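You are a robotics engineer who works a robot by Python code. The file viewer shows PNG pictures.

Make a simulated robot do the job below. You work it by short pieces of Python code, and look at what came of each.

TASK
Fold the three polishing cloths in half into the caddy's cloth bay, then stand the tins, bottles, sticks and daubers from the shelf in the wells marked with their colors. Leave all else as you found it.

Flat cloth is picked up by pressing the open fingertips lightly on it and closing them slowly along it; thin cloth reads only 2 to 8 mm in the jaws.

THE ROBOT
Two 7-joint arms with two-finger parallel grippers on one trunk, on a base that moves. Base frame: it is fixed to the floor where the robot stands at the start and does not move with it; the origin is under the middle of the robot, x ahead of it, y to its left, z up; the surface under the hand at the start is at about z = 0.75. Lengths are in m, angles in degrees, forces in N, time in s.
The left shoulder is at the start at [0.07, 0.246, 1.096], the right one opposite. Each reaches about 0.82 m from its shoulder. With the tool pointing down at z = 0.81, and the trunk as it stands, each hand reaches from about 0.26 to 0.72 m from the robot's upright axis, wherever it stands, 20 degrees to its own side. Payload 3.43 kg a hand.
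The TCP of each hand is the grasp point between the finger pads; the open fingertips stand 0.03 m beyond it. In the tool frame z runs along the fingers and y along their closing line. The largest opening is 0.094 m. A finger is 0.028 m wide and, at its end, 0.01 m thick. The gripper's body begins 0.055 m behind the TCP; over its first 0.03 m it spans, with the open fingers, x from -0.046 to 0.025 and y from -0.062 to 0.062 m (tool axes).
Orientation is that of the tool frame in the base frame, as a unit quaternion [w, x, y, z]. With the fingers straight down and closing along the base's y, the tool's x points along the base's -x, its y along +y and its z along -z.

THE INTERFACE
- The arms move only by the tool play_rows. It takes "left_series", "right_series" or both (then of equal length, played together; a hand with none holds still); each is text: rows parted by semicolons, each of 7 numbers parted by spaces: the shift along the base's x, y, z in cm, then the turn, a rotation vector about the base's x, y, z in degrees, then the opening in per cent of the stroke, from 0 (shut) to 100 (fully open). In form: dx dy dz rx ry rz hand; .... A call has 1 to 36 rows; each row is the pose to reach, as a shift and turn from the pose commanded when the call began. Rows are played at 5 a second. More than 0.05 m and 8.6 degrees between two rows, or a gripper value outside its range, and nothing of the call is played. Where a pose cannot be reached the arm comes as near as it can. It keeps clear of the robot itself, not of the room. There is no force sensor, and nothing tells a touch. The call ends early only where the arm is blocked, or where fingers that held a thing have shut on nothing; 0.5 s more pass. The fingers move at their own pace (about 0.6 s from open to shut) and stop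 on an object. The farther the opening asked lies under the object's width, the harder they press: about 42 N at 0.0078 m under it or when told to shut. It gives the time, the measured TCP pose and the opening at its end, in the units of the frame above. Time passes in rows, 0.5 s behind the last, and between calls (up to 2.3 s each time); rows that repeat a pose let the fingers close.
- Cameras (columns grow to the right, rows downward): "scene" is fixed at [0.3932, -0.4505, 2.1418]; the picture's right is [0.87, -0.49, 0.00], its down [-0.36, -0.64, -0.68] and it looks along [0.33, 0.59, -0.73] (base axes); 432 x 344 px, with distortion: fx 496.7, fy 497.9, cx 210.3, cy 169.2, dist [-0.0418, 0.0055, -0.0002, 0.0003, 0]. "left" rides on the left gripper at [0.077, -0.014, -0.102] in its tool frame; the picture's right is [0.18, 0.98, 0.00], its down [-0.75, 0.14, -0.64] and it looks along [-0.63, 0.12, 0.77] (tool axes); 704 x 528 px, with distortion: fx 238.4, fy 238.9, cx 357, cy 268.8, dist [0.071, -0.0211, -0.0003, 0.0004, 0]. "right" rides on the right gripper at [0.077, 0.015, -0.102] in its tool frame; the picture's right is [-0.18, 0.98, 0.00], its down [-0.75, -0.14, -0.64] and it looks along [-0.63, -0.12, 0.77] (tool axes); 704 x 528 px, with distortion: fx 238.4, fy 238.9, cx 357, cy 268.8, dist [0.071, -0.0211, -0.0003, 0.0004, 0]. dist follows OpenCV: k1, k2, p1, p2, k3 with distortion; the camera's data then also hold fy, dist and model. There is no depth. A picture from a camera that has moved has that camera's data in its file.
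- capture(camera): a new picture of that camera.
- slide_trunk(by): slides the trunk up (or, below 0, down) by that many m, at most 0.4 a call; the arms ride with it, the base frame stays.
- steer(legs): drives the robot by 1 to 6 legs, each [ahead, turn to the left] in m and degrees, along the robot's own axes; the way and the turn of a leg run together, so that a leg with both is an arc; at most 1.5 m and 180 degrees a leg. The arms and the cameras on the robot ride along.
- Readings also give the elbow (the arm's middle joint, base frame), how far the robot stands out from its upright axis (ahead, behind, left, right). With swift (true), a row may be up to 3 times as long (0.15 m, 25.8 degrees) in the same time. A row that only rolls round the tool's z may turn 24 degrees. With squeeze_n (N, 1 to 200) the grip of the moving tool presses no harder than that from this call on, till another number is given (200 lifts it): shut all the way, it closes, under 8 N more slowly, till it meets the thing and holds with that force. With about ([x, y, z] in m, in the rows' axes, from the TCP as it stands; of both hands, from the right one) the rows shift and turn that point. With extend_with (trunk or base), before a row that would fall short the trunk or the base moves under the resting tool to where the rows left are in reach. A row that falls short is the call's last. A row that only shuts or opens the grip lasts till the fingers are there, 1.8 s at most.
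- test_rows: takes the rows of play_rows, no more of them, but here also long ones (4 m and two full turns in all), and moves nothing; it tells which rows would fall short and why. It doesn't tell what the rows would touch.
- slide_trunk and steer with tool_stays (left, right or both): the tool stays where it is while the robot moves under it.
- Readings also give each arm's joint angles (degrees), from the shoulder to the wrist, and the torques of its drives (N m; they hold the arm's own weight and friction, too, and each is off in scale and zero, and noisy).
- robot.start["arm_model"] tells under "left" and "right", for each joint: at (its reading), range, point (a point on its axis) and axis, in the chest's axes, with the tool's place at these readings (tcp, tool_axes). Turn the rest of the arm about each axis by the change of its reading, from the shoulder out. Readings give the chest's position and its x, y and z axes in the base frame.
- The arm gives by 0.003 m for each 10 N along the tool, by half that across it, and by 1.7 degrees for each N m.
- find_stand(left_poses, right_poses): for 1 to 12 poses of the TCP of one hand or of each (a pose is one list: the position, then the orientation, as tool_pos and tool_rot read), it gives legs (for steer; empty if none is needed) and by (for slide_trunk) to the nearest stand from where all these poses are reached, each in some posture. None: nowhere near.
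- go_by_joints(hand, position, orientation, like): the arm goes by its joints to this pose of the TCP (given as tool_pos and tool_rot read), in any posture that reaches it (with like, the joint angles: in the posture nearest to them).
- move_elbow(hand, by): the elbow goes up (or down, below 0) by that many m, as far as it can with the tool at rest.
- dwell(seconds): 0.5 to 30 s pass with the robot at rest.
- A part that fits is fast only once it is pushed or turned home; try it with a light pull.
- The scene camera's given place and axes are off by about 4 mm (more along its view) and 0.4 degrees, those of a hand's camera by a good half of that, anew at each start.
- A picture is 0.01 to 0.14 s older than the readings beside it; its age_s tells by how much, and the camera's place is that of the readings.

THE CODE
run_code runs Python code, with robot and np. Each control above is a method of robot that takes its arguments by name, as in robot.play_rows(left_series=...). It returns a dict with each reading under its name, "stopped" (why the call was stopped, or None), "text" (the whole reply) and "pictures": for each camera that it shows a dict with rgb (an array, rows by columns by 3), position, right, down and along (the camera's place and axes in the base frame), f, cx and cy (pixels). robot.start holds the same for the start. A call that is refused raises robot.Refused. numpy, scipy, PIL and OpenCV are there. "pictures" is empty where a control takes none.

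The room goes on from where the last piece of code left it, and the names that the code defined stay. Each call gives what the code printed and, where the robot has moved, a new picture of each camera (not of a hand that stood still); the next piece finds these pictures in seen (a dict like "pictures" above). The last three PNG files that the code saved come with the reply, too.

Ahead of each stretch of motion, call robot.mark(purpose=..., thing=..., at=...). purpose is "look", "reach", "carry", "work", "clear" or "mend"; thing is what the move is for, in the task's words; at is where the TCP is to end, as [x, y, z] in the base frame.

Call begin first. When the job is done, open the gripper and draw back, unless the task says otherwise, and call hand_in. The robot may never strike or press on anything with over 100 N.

Request:
begin()

```text
The code runs in /workdir/runs/start0.
t: 0.0
left_tool_pos: [0.4861, 0.329, 1.3067]
left_tool_rot: [0.0, 0.0, 1.0, 0.0]
left_grip_width: 0.094
left_joint angles: [158.3, 25.5, 32.4, 54.0, 80.1, 152.5, 124.8]
left_joint torques: [11.19, -4.5, 3.21, -4.98, 0.07, 0.12, -0.05]
left_elbow: [0.192, 0.356, 1.336]
right_tool_pos: [0.4633, -0.0774, 1.3362]
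right_tool_rot: [-0.001, 0.0, 1.0, -0.001]
right_grip_width: 0.094
right_joint angles: [157.2, -6.7, 27.9, 40.0, 64.2, -159.1, 95.5]
right_joint torques: [12.21, 4.8, 0.82, -6.68, -0.01, -0.08, -0.08]
right_elbow: [0.205, -0.199, 1.35]
trunk travel left (down, up): [-0.676, 0.164]
robot x, y, heading: [-0.0001, -0.0019, 0.2]
stands out: [0.55, 0.27, 0.43, 0.31]
chest position: [0.0001, 0.0001, 1.0964]
chest axes: [[1.0, 0.0, -0.0001], [0.0, 1.0, -0.0001], [0.0001, 0.0001, 1.0]]
at 0 s; pictures: scene, right, left
```

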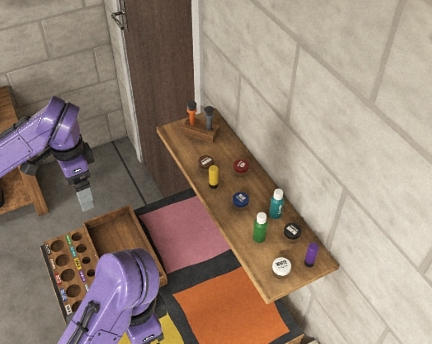

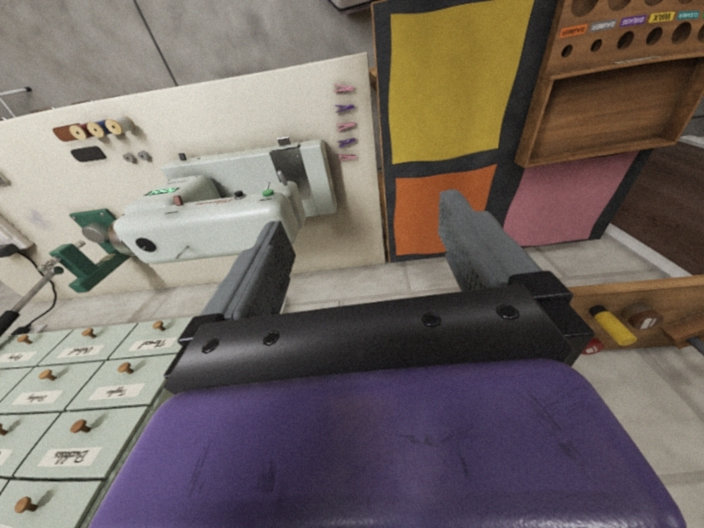

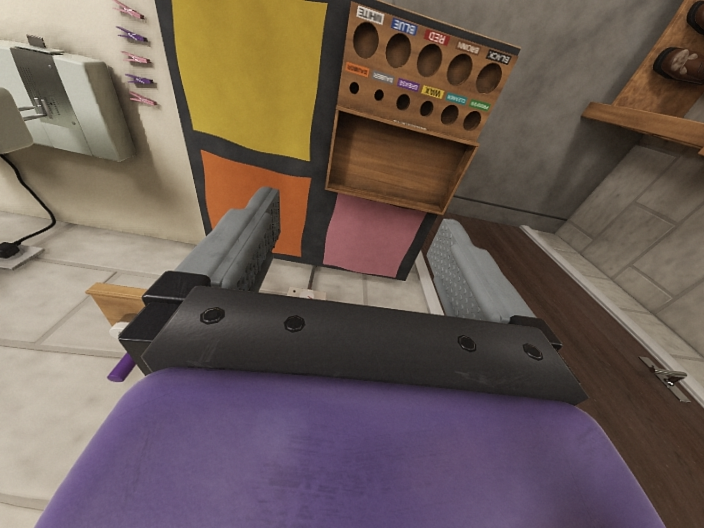

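```python
import os, json
from PIL import Image
print(os.getcwd(), os.listdir('.'))
s=robot.start
for k,v in s.items():
    if k not in('pictures','text'): print(k, v)
for c,p in s['pictures'].items():
    print(c,{k:(v if k!='rgb' else v.shape) for k,v in p.items()})
Image.fromarray(s['pictures']['scene']['rgb']).resize((432*3,344*3),Image.LANCZOS).save('a.png')
Image.fromarray(s['pictures']['left']['rgb']).crop((150,0,560,300)).resize((410*3,900),Image.LANCZOS).save('b.png')
Image.fromarray(s['pictures']['right']['rgb']).crop((350,0,704,380)).resize((354*3,380*3),Image.LANCZOS).save('c.png')
print([m for m in dir(robot) if not m.startswith('_')])
```

```text
/workdir/runs/start0 ['now.json', '.link', '.new', '.mark', '.shown', 'printed.txt', 'pics']
stopped None
t 0.0
left_tool_pos [0.4861, 0.329, 1.3067]
left_tool_rot [0.0, 0.0, 1.0, 0.0]
left_grip_width 0.094
left_joint angles [158.3, 25.5, 32.4, 54.0, 80.1, 152.5, 124.8]
left_joint torques [11.19, -4.5, 3.21, -4.98, 0.07, 0.12, -0.05]
left_elbow [0.192, 0.356, 1.336]
right_tool_pos [0.4633, -0.0774, 1.3362]
right_tool_rot [-0.001, 0.0, 1.0, -0.001]
right_grip_width 0.094
right_joint angles [157.2, -6.7, 27.9, 40.0, 64.2, -159.1, 95.5]
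right_joint torques [12.21, 4.8, 0.82, -6.68, -0.01, -0.08, -0.08]
right_elbow [0.205, -0.199, 1.35]
trunk travel left (down, up) [-0.676, 0.164]
robot x, y, heading [-0.0001, -0.0019, 0.2]
stands out [0.55, 0.27, 0.43, 0.31]
chest position [0.0001, 0.0001, 1.0964]
chest axes [[1.0, 0.0, -0.0001], [0.0, 1.0, -0.0001], [0.0001, 0.0001, 1.0]]
arm_model {'left': {'at': [158.33, 25.46, 32.36, 53.96, 80.15, 152.46, 124.83], 'range': [[-66.0, 170.0], [-23.0, 147.0], [-147.0, 147.0], [2.0, 144.0], [-164.0, 164.0], [-164.0, 164.0], [-172.0, 172.0]], 'point': [[0.0699, 0.1769, 0.0001], [0.0699, 0.2462, 0.0001], [0.0988, 0.2835, 0.073], [0.1922, 0.3563, 0.2402], [0.2812, 0.3602, 0.3064], [0.4858, 0.3289, 0.4007], [0.4858, 0.3288, 0.3457]], 'axis': [[0.0, -1.0, -0.0001], [-0.9294, 0.0, 0.3691], [-0.3333, -0.4297, -0.8392], [0.3634, 0.7628, -0.5349], [-0.8996, 0.1379, -0.4145], [-0.7106, 0.4949, 0.5001], [0.0003, 0.0006, 1.0]], 'slides': [False, False, False, False, False, False, False], 'tcp': [0.4858, 0.3288, 0.2107], 'tool_axes': [[-1.0, 0.0002, 0.0003], [0.0002, 1.0, -0.0006], [-0.0003, -0.0006, -1.0]]}, 'right': {'at': [157.23, -6.72, 27.88, 40.02, 64.19, -159.13, 95.51], 'range': [[-66.0, 170.0], [-23.0, 147.0], [-147.0, 147.0], [2.0, 144.0], [-164.0, 164.0], [-164.0, 164.0], [-172.0, 172.0]], 'point': [[0.0699, -0.1772, 0.0001], [0.0699, -0.2464, 0.0001], [0.1032, -0.2363, 0.0796], [0.2047, -0.1988, 0.2536], [0.2801, -0.1656, 0.328], [0.4631, -0.0773, 0.4302], [0.4631, -0.0774, 0.3752]], 'axis': [[0.0, -1.0, -0.0001], [0.9221, 0.0, -0.3869], [0.3842, 0.1169, 0.9158], [-0.4712, 0.8778, 0.0857], [0.8048, 0.3882, 0.4491], [0.8616, 0.0819, -0.501], [-0.0008, -0.0019, -1.0]], 'slides': [False, False, False, False, False, False, False], 'tcp': [0.463, -0.0776, 0.2402], 'tool_axes':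 [[-1.0, 0.0003, 0.0008], [0.0003, 1.0, -0.0019], [-0.0008, -0.0019, -1.0]]}}
scene {'position': array([ 0.3932, -0.4505,  2.1418]), 'right': array([ 0.87  , -0.4931,  0.    ]), 'down': array([-0.3619, -0.6386, -0.6791]), 'along': array([ 0.3348,  0.5908, -0.7341]), 'f': 496.7, 'cx': 210.3, 'cy': 169.2, 'fy': 497.9, 'dist': array([-0.0418,  0.0055, -0.0002,  0.0003,  0.    ]), 'model': 'radial', 'age_s': 0.036, 'rgb': (344, 432, 3)}
right {'position': array([ 0.3862, -0.0629,  1.4372]), 'right': array([ 0.1864,  0.9825, -0.0034]), 'down': array([ 0.7542, -0.1409,  0.6413]), 'along': array([ 0.6296, -0.1221, -0.7673]), 'f': 238.4, 'cx': 357.0, 'cy': 268.8, 'fy': 238.9, 'dist': array([ 0.071 , -0.0211, -0.0003,  0.0004,  0.    ]), 'model': 'radial', 'age_s': 0.021, 'rgb': (528, 704, 3)}
left {'position': array([0.4098, 0.3155, 1.4074]), 'right': array([-0.1819,  0.9833, -0.0018]), 'down': array([0.7546, 0.1407, 0.641 ]), 'along': array([ 0.6305,  0.1153, -0.7676]), 'f': 238.4, 'cx': 357.0, 'cy': 268.8, 'fy': 238.9, 'dist': array([ 0.071 , -0.0211, -0.0003,  0.0004,  0.    ]), 'model': 'radial', 'age_s': 0.052, 'rgb': (528, 704, 3)}
['Refused', 'start']
at 0 s; pictures: a.png, b.png, c.png
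```

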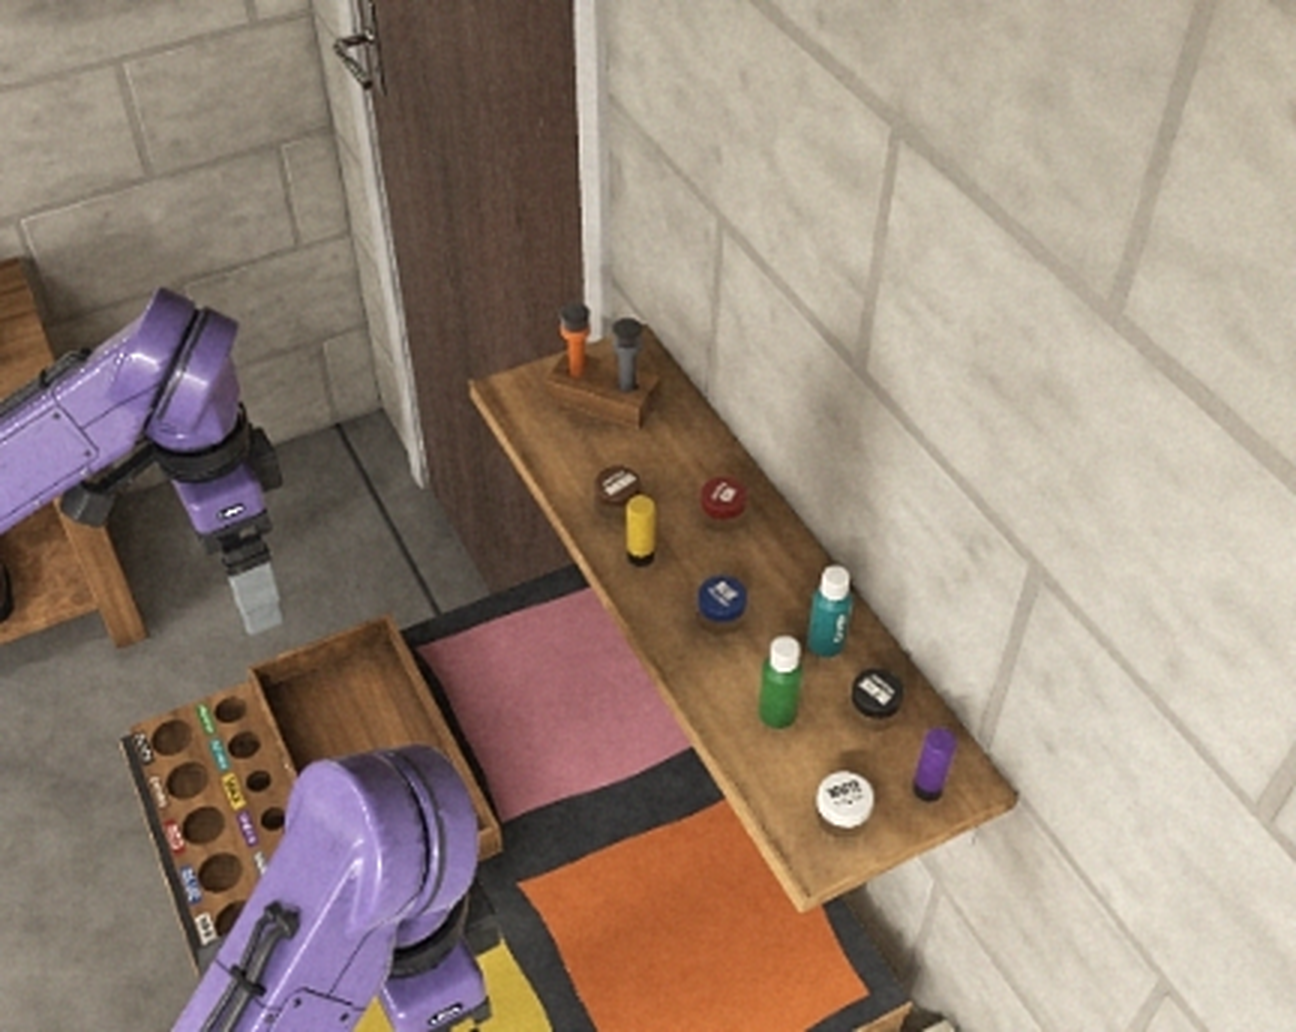

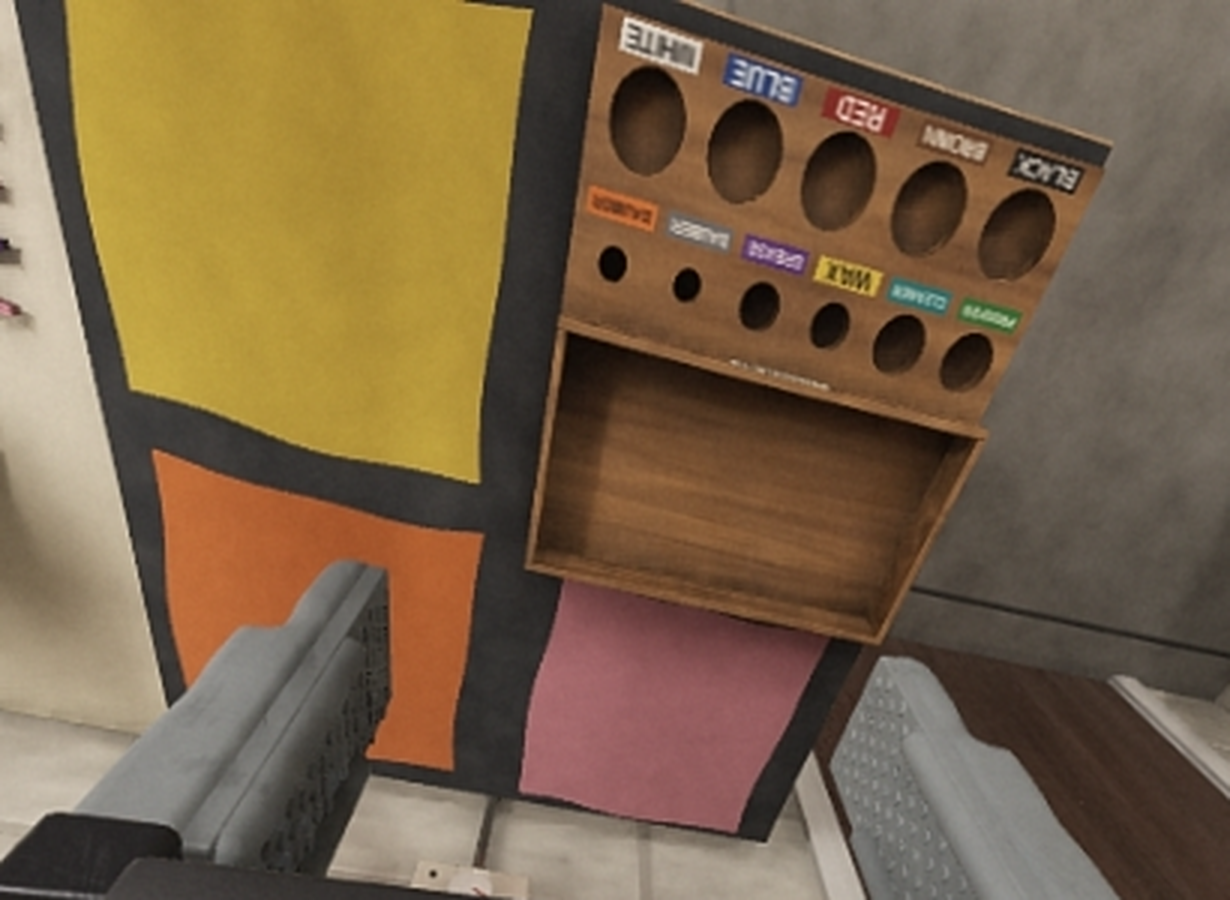

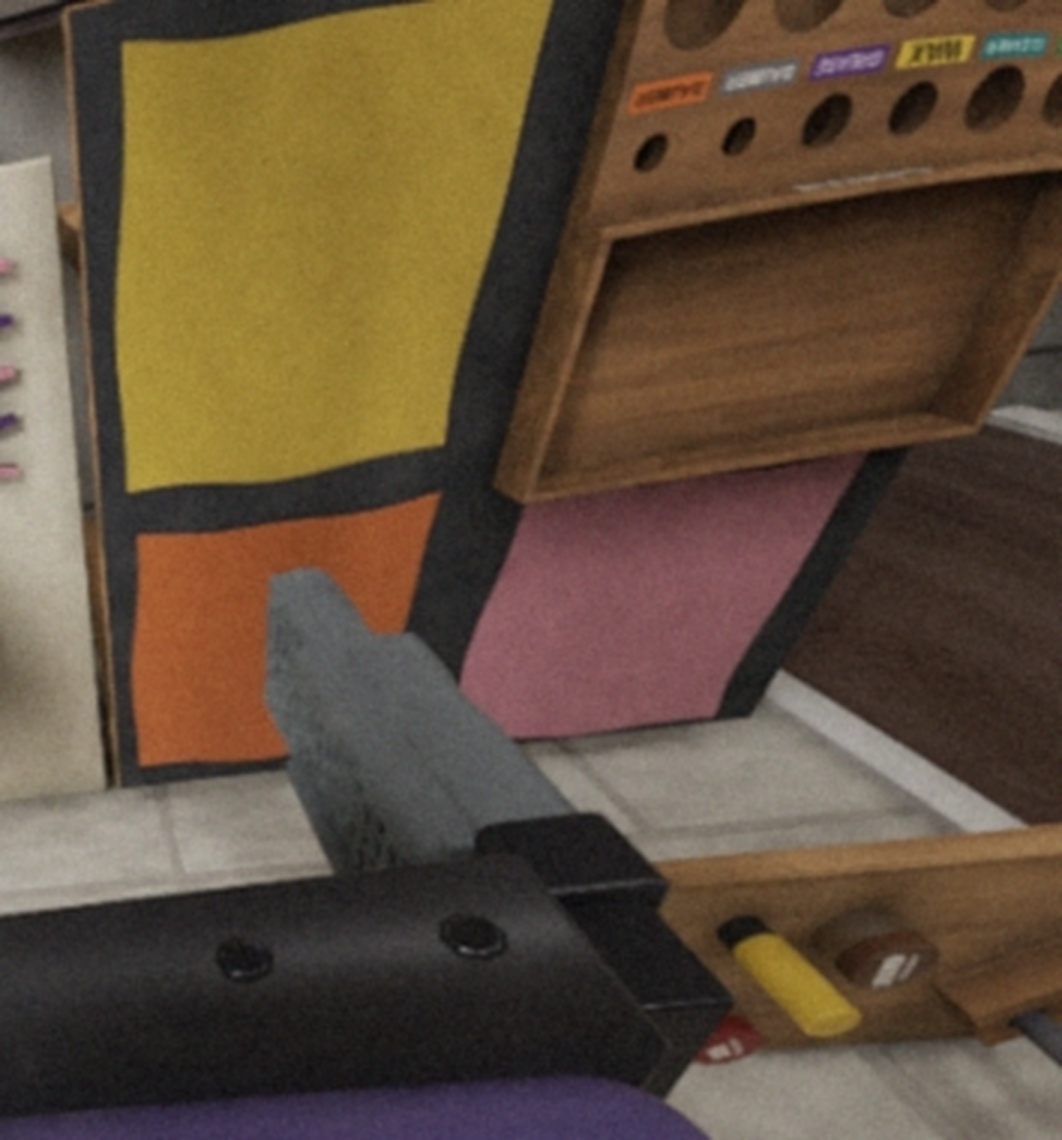

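```python
import cv2
from scipy.spatial.transform import Rotation as R
from PIL import ImageDraw
np.set_printoptions(precision=4,suppress=True,linewidth=160)
def Kof(p): return np.array([[p['f'],0,p['cx']],[0,p.get('fy',p['f']),p['cy']],[0,0,1.]])
def Rof(p):
    M=np.array([p['right'],p['down'],p['along']],float).T
    U,_,V=np.linalg.svd(M); return U@V
def ray(p,uv):
    n=cv2.undistortPointsIter(np.array([[uv]],float),Kof(p),np.array(p['dist'],float),None,None,(cv2.TERM_CRITERIA_COUNT|cv2.TERM_CRITERIA_EPS,50,1e-9))[0,0]
    d=Rof(p)@np.array([n[0],n[1],1.]); return np.array(p['position'],float),d/np.linalg.norm(d)
def onz(p,uv,z):
    o,d=ray(p,uv); return o+d*(z-o[2])/d[2]
def proj(p,X):
    X=np.atleast_2d(np.array(X,float)); c=(X-p['position'])@Rof(p)
    uv,_=cv2.projectPoints(c.reshape(-1,1,3),np.zeros(3),np.zeros(3),Kof(p),np.array(p['dist'],float)); return uv.reshape(-1,2)
def tri(*obs):
    A=np.zeros((3,3));b=np.zeros(3);rs=[]
    for p,uv in obs:
        o,d=ray(p,uv);M=np.eye(3)-np.outer(d,d);A+=M;b+=M@o;rs.append((o,M))
    X=np.linalg.solve(A,b); return X,[round(float(np.linalg.norm(M@(X-o))),4) for o,M in rs]
def crop(p,box,sc,fn,grid=20):
    im=Image.fromarray(p['rgb']).crop(box); im=im.resize((im.width*sc,im.height*sc),Image.BICUBIC)
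    if grid:
        d=ImageDraw.Draw(im)
        for u in range((box[0]//grid+1)*grid,box[2],grid):
            x=(u+.5-box[0])*sc; d.line([(x,0),(x,8)],fill='cyan'); d.text((x+2,8),str(u),fill='cyan')
        for v in range((box[1]//grid+1)*grid,box[3],grid):
            y=(v+.5-box[1])*sc; d.line([(0,y),(8,y)],fill='cyan'); d.text((10,y-4),str(v),fill='cyan')
    im.save(fn)
def ortho(p,z,xr,yr,res,fn=None,grid=0.05):
    # top view: image up = +x, image left = +y
    xs=np.arange(xr[1],xr[0],-res); ys=np.arange(yr[1],yr[0],-res)
    Y,X=np.meshgrid(ys,xs); P=np.stack([X,Y,np.full_like(X,z)],-1).reshape(-1,3)
    c=(P-p['position'])@Rof(p); n=c[:,:2]/c[:,2:]; r2=(n**2).sum(1)
    k=p['dist']; f=1+k[0]*r2+k[1]*r2**2
    xd=n[:,0]*f+2*k[2]*n[:,0]*n[:,1]+k[3]*(r2+2*n[:,0]**2); yd=n[:,1]*f+k[2]*(r2+2*n[:,1]**2)+2*k[3]*n[:,0]*n[:,1]
    u=p['f']*xd+p['cx']; v=p.get('fy',p['f'])*yd+p['cy']; bad=(c[:,2]<=0)|(r2>4.3); u[bad]=-10
    out=cv2.remap(p['rgb'],u.reshape(X.shape).astype(np.float32),v.reshape(X.shape).astype(np.float32),cv2.INTER_CUBIC)
    im=Image.fromarray(out)
    if grid:
        d=ImageDraw.Draw(im,'RGBA')
        for x in np.arange(np.ceil(xr[0]/grid)*grid,xr[1],grid):
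            r=(xr[1]-x)/res; d.line([(0,r),(im.width,r)],fill=(0,255,255,70)); d.text((2,r),'%.2f'%x,fill='cyan')
        for y in np.arange(np.ceil(yr[0]/grid)*grid,yr[1],grid):
            cc=(yr[1]-y)/res; d.line([(cc,0),(cc,im.height)],fill=(0,255,255,70)); d.text((cc+2,2),'%.2f'%y,fill='cyan')
    if fn: im.save(fn)
    return im if grid else out
S0,L0,R0=[s['pictures'][k] for k in('scene','left','right')]
def sc(x,y): return (x/3-.33,y/3-.33)
def lf(x,y): return (150+x/3-.33,y/3-.33)
def rt(x,y): return (350+x/3-.33,y/3-.33)
print('orange near-left',tri((S0,sc(519,883)),(L0,lf(484,534)),(R0,rt(441,493))))
print('yellow far-left',tri((S0,sc(503,940)),(L0,lf(480,484)),(R0,rt(445,445))))
print('yellow far-right',tri((L0,lf(130,390)),(R0,rt(128,492))))
print('orange near-right',tri((L0,lf(152,449)),(R0,rt(138,535))))
print('caddy far right top',tri((S0,sc(499,829)),(L0,lf(527,569)),(R0,rt(526,502))))
print('caddy far left top',tri((S0,sc(390,618)),(L0,lf(879,644)),(R0,rt(978,431))))
print('caddy mid left top',tri((S0,sc(250,668)),(L0,lf(988,432))))
print('caddy near left top',tri((S0,sc(133,727)),(L0,lf(1103,168))))
print('black well',tri((S0,sc(171,737)),(L0,lf(1017,234))))
print('green well',tri((S0,sc(230,710)),(L0,lf(967,362))))
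print('purple well',tri((S0,sc(273,819)),(L0,lf(759,306)),(R0,rt(828,120))))
print('yellow stick top',tri((S0,sc(641,503)),(R0,rt(832,1018))))
print('brown top',tri((S0,sc(619,484)),(R0,rt(893,967))))
ortho(L0,0.75,(0.2,1.2),(-0.2,0.7),0.001,'a.png')
ortho(R0,0.75,(0.2,1.2),(-0.2,0.7),0.001,'b.png')
ortho(S0,0.75,(0.2,1.2),(-0.2,0.7),0.001,'c.png')
```

```text
orange near-left (array([0.6471, 0.2423, 0.7949]), [0.0107, 0.0064, 0.005])
yellow far-left (array([0.6159, 0.2321, 0.7637]), [0.0183, 0.004, 0.0196])
yellow far-right (array([ 0.5857, -0.013 ,  0.8049]), [0.0002, 0.0002])
orange near-right (array([ 0.6231, -0.0075,  0.8043]), [0.0008, 0.0008])
caddy far right top (array([0.6491, 0.2833, 0.8408]), [0.0089, 0.005, 0.0054])
caddy far left top (array([0.6642, 0.5929, 0.8306]), [0.0079, 0.0048, 0.0059])
caddy mid left top (array([0.5006, 0.5937, 0.8402]), [0.0094, 0.0094])
caddy near left top (array([0.3669, 0.5733, 0.8585]), [0.0092, 0.0092])
black well (array([0.3988, 0.5489, 0.8465]), [0.0079, 0.0079])
green well (array([0.4645, 0.5609, 0.8306]), [0.0084, 0.0084])
purple well (array([0.4565, 0.4144, 0.8247]), [0.0102, 0.0058, 0.0044])
yellow stick top (array([0.8437, 0.329 , 1.1764]), [0.0006, 0.0006])
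brown top (array([0.8544, 0.3911, 1.1401]), [0.0021, 0.0021])
at 0 s; pictures: a.png, b.png, c.png
```

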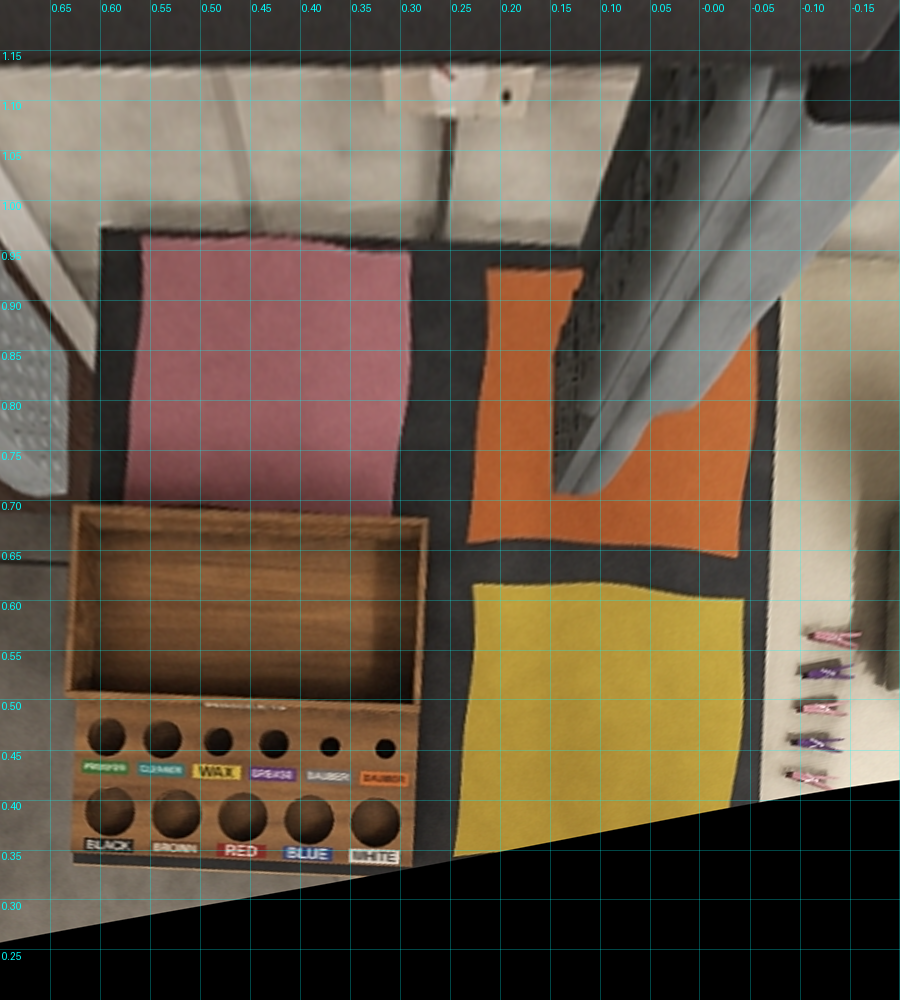

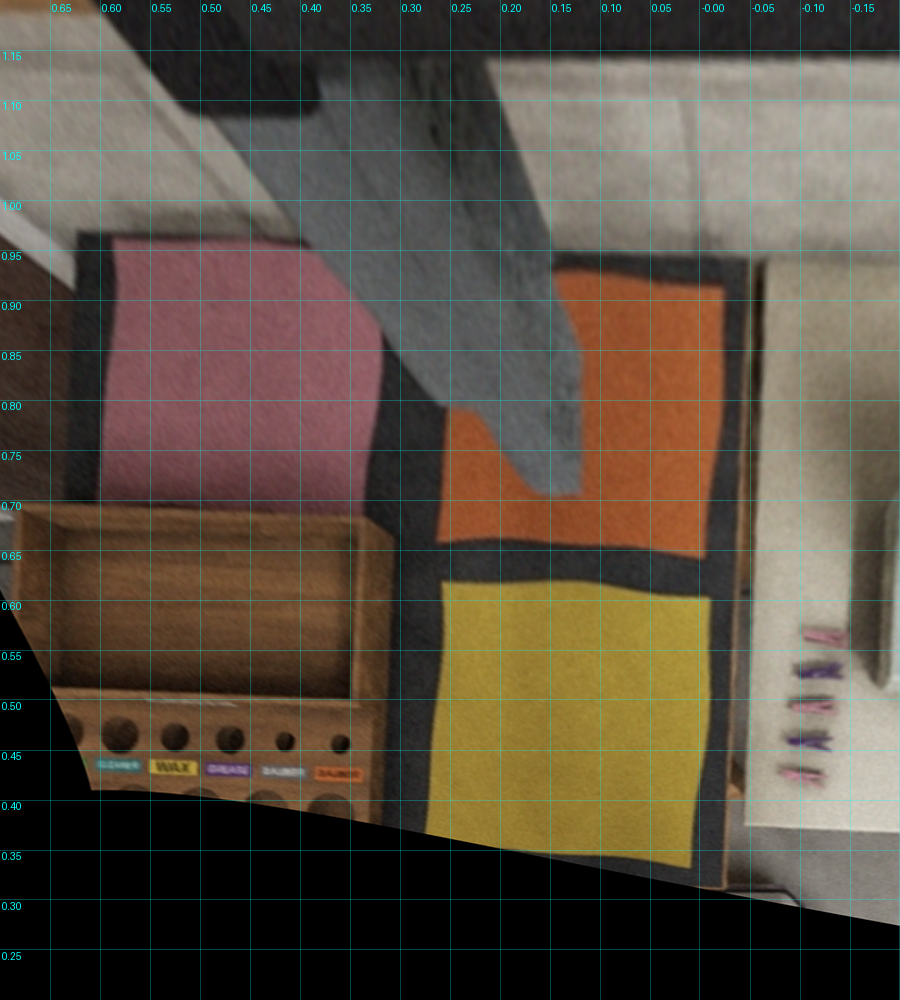

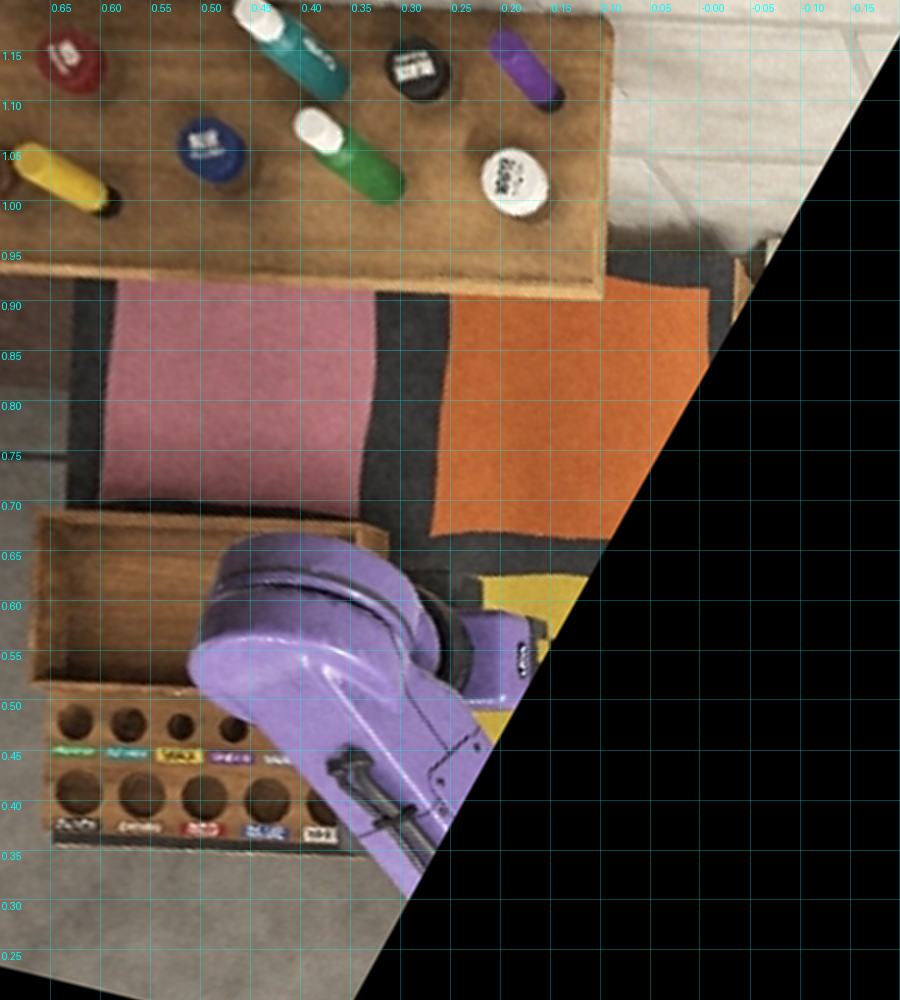

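```python
ortho(L0,0.80,(0.25,1.0),(-0.1,0.65),0.0007,'a.png')
ortho(R0,0.80,(0.25,1.0),(-0.1,0.65),0.0007,'b.png')
ortho(S0,1.11,(0.7,1.1),(-0.1,0.7),0.0006,'c.png')
print('pink far-left',tri((L0,lf(738,831)),(R0,rt(717,716))))
print('table far-left',tri((L0,lf(767,841)),(R0,rt(750,715))))
print('orange near-left',tri((L0,lf(484,534)),(R0,rt(441,493))))
print('yellow far-left',tri((L0,lf(480,484)),(R0,rt(445,445))))
print('caddy far right top',tri((L0,lf(527,569)),(R0,rt(526,502))))
print('caddy far left top',tri((L0,lf(879,644)),(R0,rt(978,431))))
print('caddy mid right top',tri((L0,lf(560,315)),(R0,rt(603,228))))
print('purple well',tri((L0,lf(759,306)),(R0,rt(828,120))))
print('orange well',tri((L0,lf(612,263)),(R0,rt(651,153))))
print('grey well',tri((L0,lf(686,285)),(R0,rt(739,136))))
print('wax well',tri((L0,lf(830,325)),(R0,rt(913,108))))
print('teal well',tri((L0,lf(898,344)),(R0,rt(995,98))))
```

```text
pink far-left (array([0.9193, 0.5425, 0.8002]), [0.0005, 0.0005])
table far-left (array([0.9339, 0.583 , 0.7909]), [0.001, 0.001])
orange near-left (array([0.6393, 0.2401, 0.8004]), [0.0003, 0.0003])
yellow far-left (array([0.6009, 0.2352, 0.8023]), [0.0007, 0.0007])
caddy far right top (array([0.6411, 0.2809, 0.8485]), [0.0004, 0.0004])
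caddy far left top (array([0.6538, 0.5823, 0.8446]), [0.0002, 0.0002])
caddy mid right top (array([0.4775, 0.2863, 0.8434]), [0.0008, 0.0008])
purple well (array([0.4515, 0.4136, 0.8238]), [0.0007, 0.0007])
orange well (array([0.4476, 0.3146, 0.8241]), [0.001, 0.001])
grey well (array([0.4496, 0.3637, 0.8242]), [0.0009, 0.0009])
wax well (array([0.4537, 0.4637, 0.8221]), [0.0011, 0.0011])
teal well (array([0.4557, 0.513 , 0.8219]), [0.0008, 0.0008])
at 0 s; pictures: a.png, b.png, c.png
```

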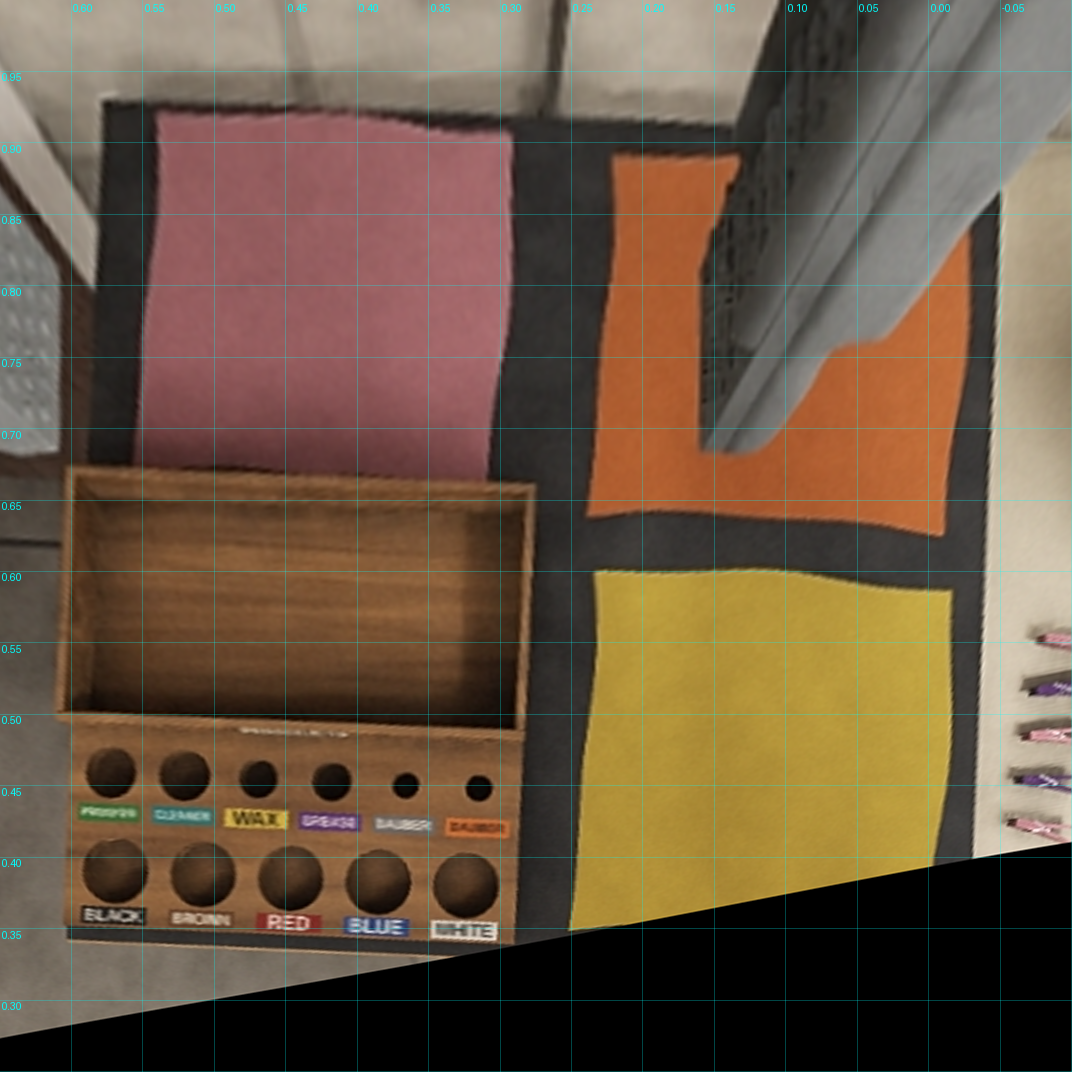

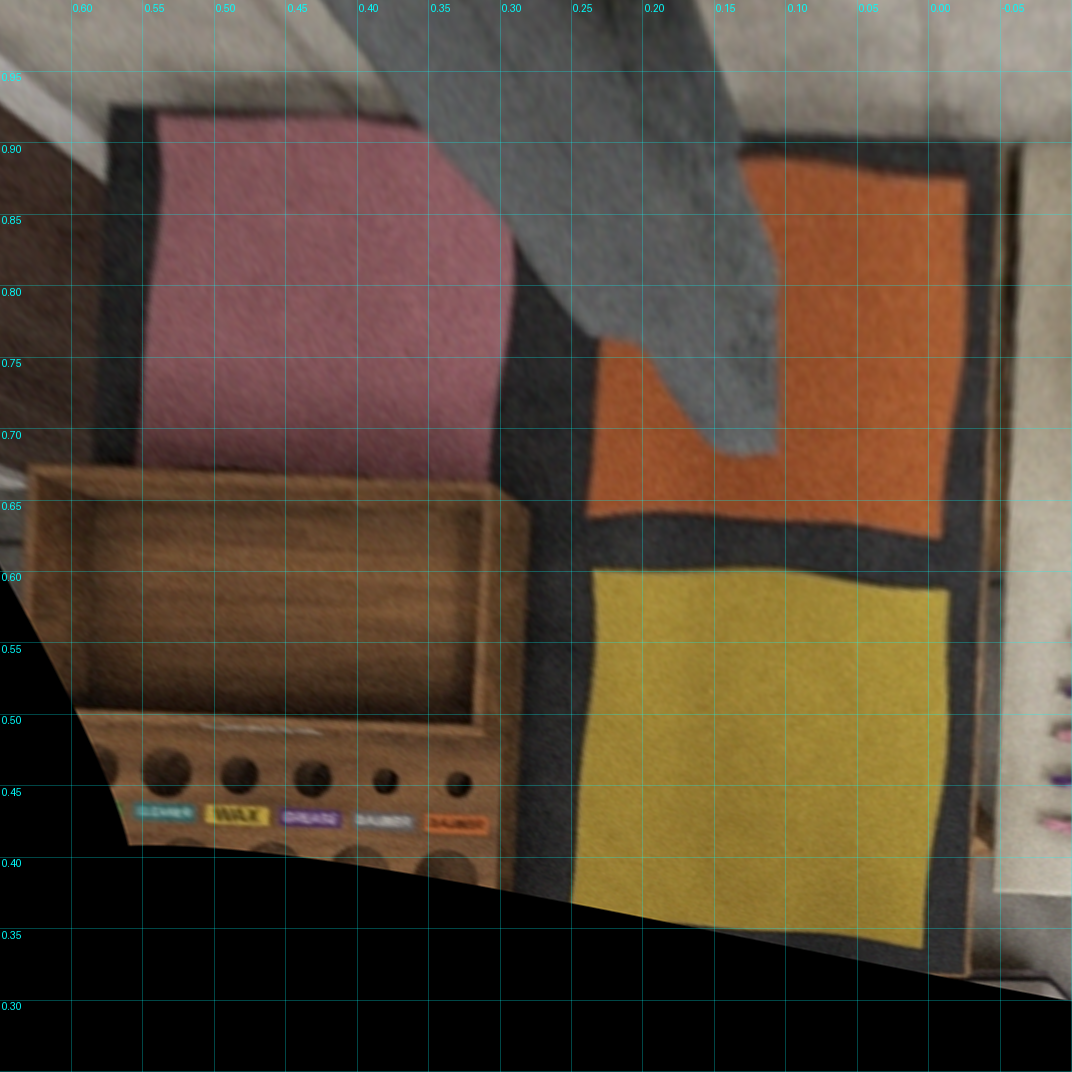

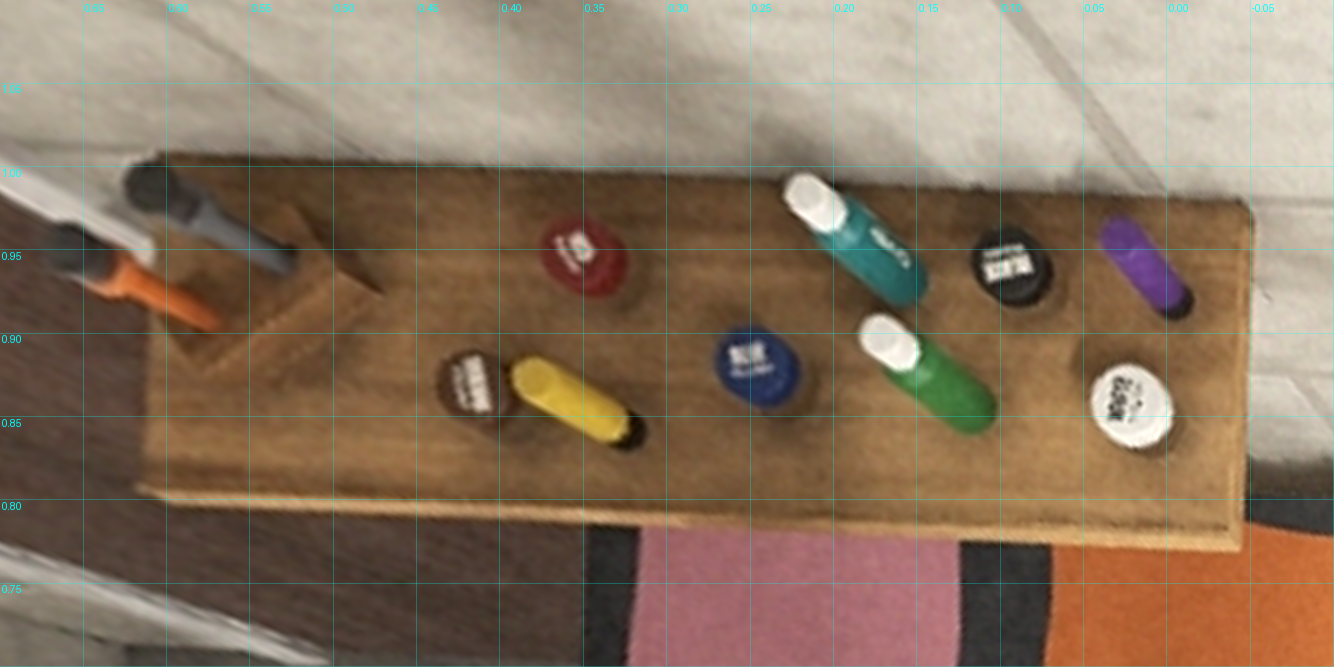

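```python
AM=s['arm_model']
def fk(h,q):
    m=AM[h]; Rm=np.eye(3); t=np.zeros(3); pts=[];axs=[]
    for i in range(7):
        a=np.array(m['axis'][i]);a=a/np.linalg.norm(a); p=np.array(m['point'][i])
        pts.append(Rm@p+t);axs.append(Rm@a)
        r=R.from_rotvec(a*np.radians(q[i]-m['at'][i])).as_matrix()
        t=Rm@(p-r@p)+t; Rm=Rm@r
    return Rm@np.array(m['tcp'])+t, Rm@np.array(m['tool_axes']).T, np.array(pts), np.array(axs)
for h in('left','right'):
    p,Rt,pts,axs=fk(h,[0]*7); print(h,p,Rt,pts,axs,sep='\n')
def quat(M):
    x,y,z,w=R.from_matrix(M).as_quat(); return [float(w),float(x),float(y),float(z)]
def mat(q): return R.from_quat([q[1],q[2],q[3],q[0]]).as_matrix()
DOWN=np.diag([-1.,1,-1])
def Rx(a): return R.from_euler('x',a,degrees=True).as_matrix()
def Ry(a): return R.from_euler('y',a,degrees=True).as_matrix()
def Rz(a): return R.from_euler('z',a,degrees=True).as_matrix()
def ori(yaw=0,pitch=0,roll=0): # pitch>0: fingers point forward (along yaw)
    return Rz(yaw)@Ry(-pitch)@Rz(roll)@DOWN
def pose(p,M): return [float(v) for v in p]+quat(M)
for x in(0.7,0.75,0.8,0.85,0.9,0.95):
    try:
        r=robot.find_stand(left_poses=[pose([x,0.2,0.83],DOWN)],right_poses=[pose([x,-0.1,0.83],DOWN)]); print(x,r['text'])
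    except Exception as e: print(x,e)
```

```text
left
[ 0.0702  0.2462 -0.8139]
[[-1.      0.0003  0.0002]
 [ 0.0003  1.     -0.    ]
 [-0.0002 -0.     -1.    ]]
[[ 0.0699  0.1769  0.0001]
 [ 0.0699  0.2462  0.0001]
 [ 0.07    0.2462 -0.0867]
 [ 0.0403  0.2462 -0.2895]
 [ 0.07    0.2461 -0.3964]
 [ 0.0701  0.2461 -0.6239]
 [ 0.0701  0.2461 -0.6789]]
[[ 0.     -1.     -0.0001]
 [ 1.      0.      0.0002]
 [-0.0002  0.      1.    ]
 [ 0.0001  1.     -0.    ]
 [-0.0002  0.      1.    ]
 [-0.0002 -0.8659  0.5002]
 [-0.0002  0.      1.    ]]
right
[ 0.0701 -0.2463 -0.8138]
[[-1.      0.      0.0003]
 [ 0.      1.      0.0001]
 [-0.0003  0.0001 -1.    ]]
[[ 0.0699 -0.1772  0.0001]
 [ 0.0699 -0.2464  0.0001]
 [ 0.07   -0.2464 -0.0867]
 [ 0.0403 -0.2464 -0.2894]
 [ 0.0699 -0.2464 -0.3964]
 [ 0.07   -0.2464 -0.6238]
 [ 0.07   -0.2464 -0.6788]]
[[ 0.     -1.     -0.0001]
 [-1.     -0.     -0.0001]
 [ 0.0002  0.0001 -1.    ]
 [ 0.      1.      0.    ]
 [ 0.0002  0.     -1.    ]
 [ 0.0001 -0.8659 -0.5002]
 [ 0.0003  0.0001 -1.    ]]
0.7 legs: [[0.0, 45.0], [0.3182, 0.0], [0.0, -45.0]]
by: 0.0
0.75 legs: [[0.0, 45.0], [0.3182, 0.0], [0.0, -45.0]]
by: 0.0
0.8 legs: [[0.0, 45.0], [0.3182, 0.0], [0.0, -45.0]]
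by: 0.0
0.85 legs: None
by: None
0.9 legs: None
by: None
0.95 legs: None
by: None
at 0 s; pictures: scene
```

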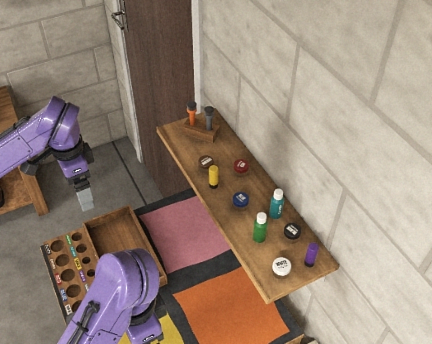

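```python
def legs2pose(legs,x=0,y=0,th=0):
    for a,t in legs:
        t=np.radians(t); h=np.radians(th)
        if abs(t)<1e-6: x+=a*np.cos(h); y+=a*np.sin(h)
        else:
            r=a/t; x+=r*(np.sin(h+t)-np.sin(h)); y+=-r*(np.cos(h+t)-np.cos(h))
        th+=np.degrees(t)
    return round(x,3),round(y,3),round(th,1)
def fs(name,**k):
    try:
        r=robot.find_stand(**k); print(name, None if r['legs'] is None else legs2pose(r['legs']), r['by'])
    except Exception as e: print(name,e)
import time
t0=time.time()
for y in(0.05,0.2,0.3,0.45):
  for x in(0.62,0.7,0.78,0.85):
    fs((x,y),left_poses=[pose([x,y+0.24,0.83],DOWN)],right_poses=[pose([x,y-0.24,0.83],DOWN)])
print(time.time()-t0)
```

```text
(0.62, 0.05) (np.float64(0.075), np.float64(0.0), np.float64(0.0)) 0.0
(0.7, 0.05) (np.float64(0.15), np.float64(0.15), np.float64(0.0)) 0.0
(0.78, 0.05) (np.float64(0.225), np.float64(0.225), np.float64(0.0)) 0.0
(0.85, 0.05) (np.float64(0.225), np.float64(0.225), np.float64(0.0)) 0.0
(0.62, 0.2) (np.float64(0.075), np.float64(0.075), np.float64(0.0)) 0.0
(0.7, 0.2) (np.float64(0.15), np.float64(0.15), np.float64(0.0)) 0.0
(0.78, 0.2) (np.float64(0.225), np.float64(0.225), np.float64(0.0)) 0.0
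(0.85, 0.2) (np.float64(0.225), np.float64(0.225), np.float64(0.0)) 0.0
(0.62, 0.3) (np.float64(0.15), np.float64(0.15), np.float64(0.0)) 0.0
(0.7, 0.3) (np.float64(0.15), np.float64(0.225), np.float64(0.0)) 0.0
(0.78, 0.3) (np.float64(0.225), np.float64(0.225), np.float64(0.0)) 0.0
(0.85, 0.3) (np.float64(0.225), np.float64(0.3), np.float64(0.0)) 0.0
(0.62, 0.45) (np.float64(0.15), np.float64(0.225), np.float64(0.0)) 0.0
(0.7, 0.45) (np.float64(0.225), np.float64(0.225), np.float64(0.0)) 0.0
(0.78, 0.45) (np.float64(0.225), np.float64(0.375), np.float64(0.0)) 0.0
(0.85, 0.45) (np.float64(0.6), np.float64(0.9), np.float64(0.0)) 0.0
3.2556614875793457
at 0 s; pictures: scene
```

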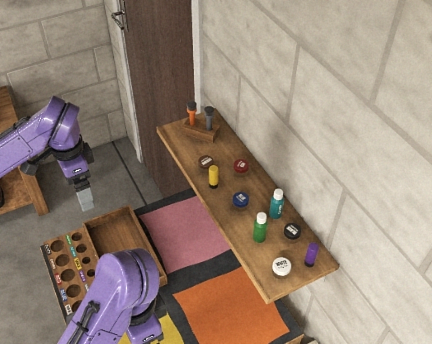

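```python
from scipy.optimize import least_squares
def adj(p,v):
    q=dict(p); M=R.from_rotvec(v[3:6]).as_matrix()@Rof(p)
    q['position']=np.array(p['position'])+v[:3]; q['right'],q['down'],q['along']=M.T; return q
pts=[(onz(L0,lf(484,534),.8),sc(519,883)),
     (tri((L0,lf(879,644)),(R0,rt(978,431)))[0],sc(390,618)),
     (tri((L0,lf(527,569)),(R0,rt(526,502)))[0],sc(499,829)),
     (onz(L0,lf(988,432),.845),sc(250,668)),
     (onz(L0,lf(1017,234),.8235),sc(171,737)),(onz(L0,lf(929,208),.8235),sc(187,781)),(onz(L0,lf(838,181),.8235),sc(203,827)),(onz(L0,lf(745,151),.8235),sc(219,873)),
     (onz(L0,lf(967,362),.8235),sc(230,710)),(onz(L0,lf(898,344),.8235),sc(244,745)),(onz(L0,lf(830,325),.8235),sc(258,781)),
     (onz(R0,rt(140,765),.8),sc(867,993))]
def res(v):
    q=adj(S0,v); return np.concatenate([(proj(q,X)[0]-uv)/0.7 for X,uv in pts]+[v[:3]/np.array([.004,.005,.006]),v[3:]/np.radians(.4)])
o=least_squares(res,np.zeros(6)); VS=o.x; print(VS[:3],np.degrees(VS[3:]),np.round(o.fun[:-6].reshape(-1,2)*.7,1).tolist())
S0c=adj(S0,VS)
print('yellow stick top',tri((S0c,sc(641,503)),(R0,rt(832,1018))))
print('brown top',tri((S0c,sc(619,484)),(R0,rt(893,967))))
crop(L0,(70,270,170,400),8,'a.png',10)
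crop(R0,(560,260,704,370),8,'b.png',10)
im=Image.fromarray(S0['rgb']).resize((432*3,344*3),Image.LANCZOS); d=ImageDraw.Draw(im)
for h in('left','right'):
    p,Rt,P,A=fk(h,s[h+'_joint angles']); c=np.array(s['chest position'])
    for X,r in((P[5]+c,.07),(P[6]+c,.045),(p+c,.005),(p+c+Rt[:,2]*.03,.005),(P[4]+c,.05)):
        uv=proj(S0c,X)[0]; rr=r*S0['f']/np.linalg.norm(X-S0c['position'])*3; x,y=(uv+.33)*3
        d.ellipse([x-rr,y-rr,x+rr,y+rr],outline='red')
im.save('c.png')
```

```text
[-0.0024  0.0003 -0.0022] [-0.0555  0.4427  0.2264] [[-0.3, 0.3], [0.1, -1.1], [-0.2, -0.9], [-0.5, 0.3], [0.2, 0.4], [-0.0, 0.1], [0.1, -0.3], [0.2, -0.0], [0.2, 0.2], [0.2, 0.3], [0.2, 0.3], [-0.2, 0.5]]
yellow stick top (array([0.8226, 0.3129, 1.1888]), [0.0012, 0.0012])
brown top (array([0.8322, 0.3722, 1.1544]), [0.0001, 0.0001])
at 0 s; pictures: a.png, b.png, c.png
```

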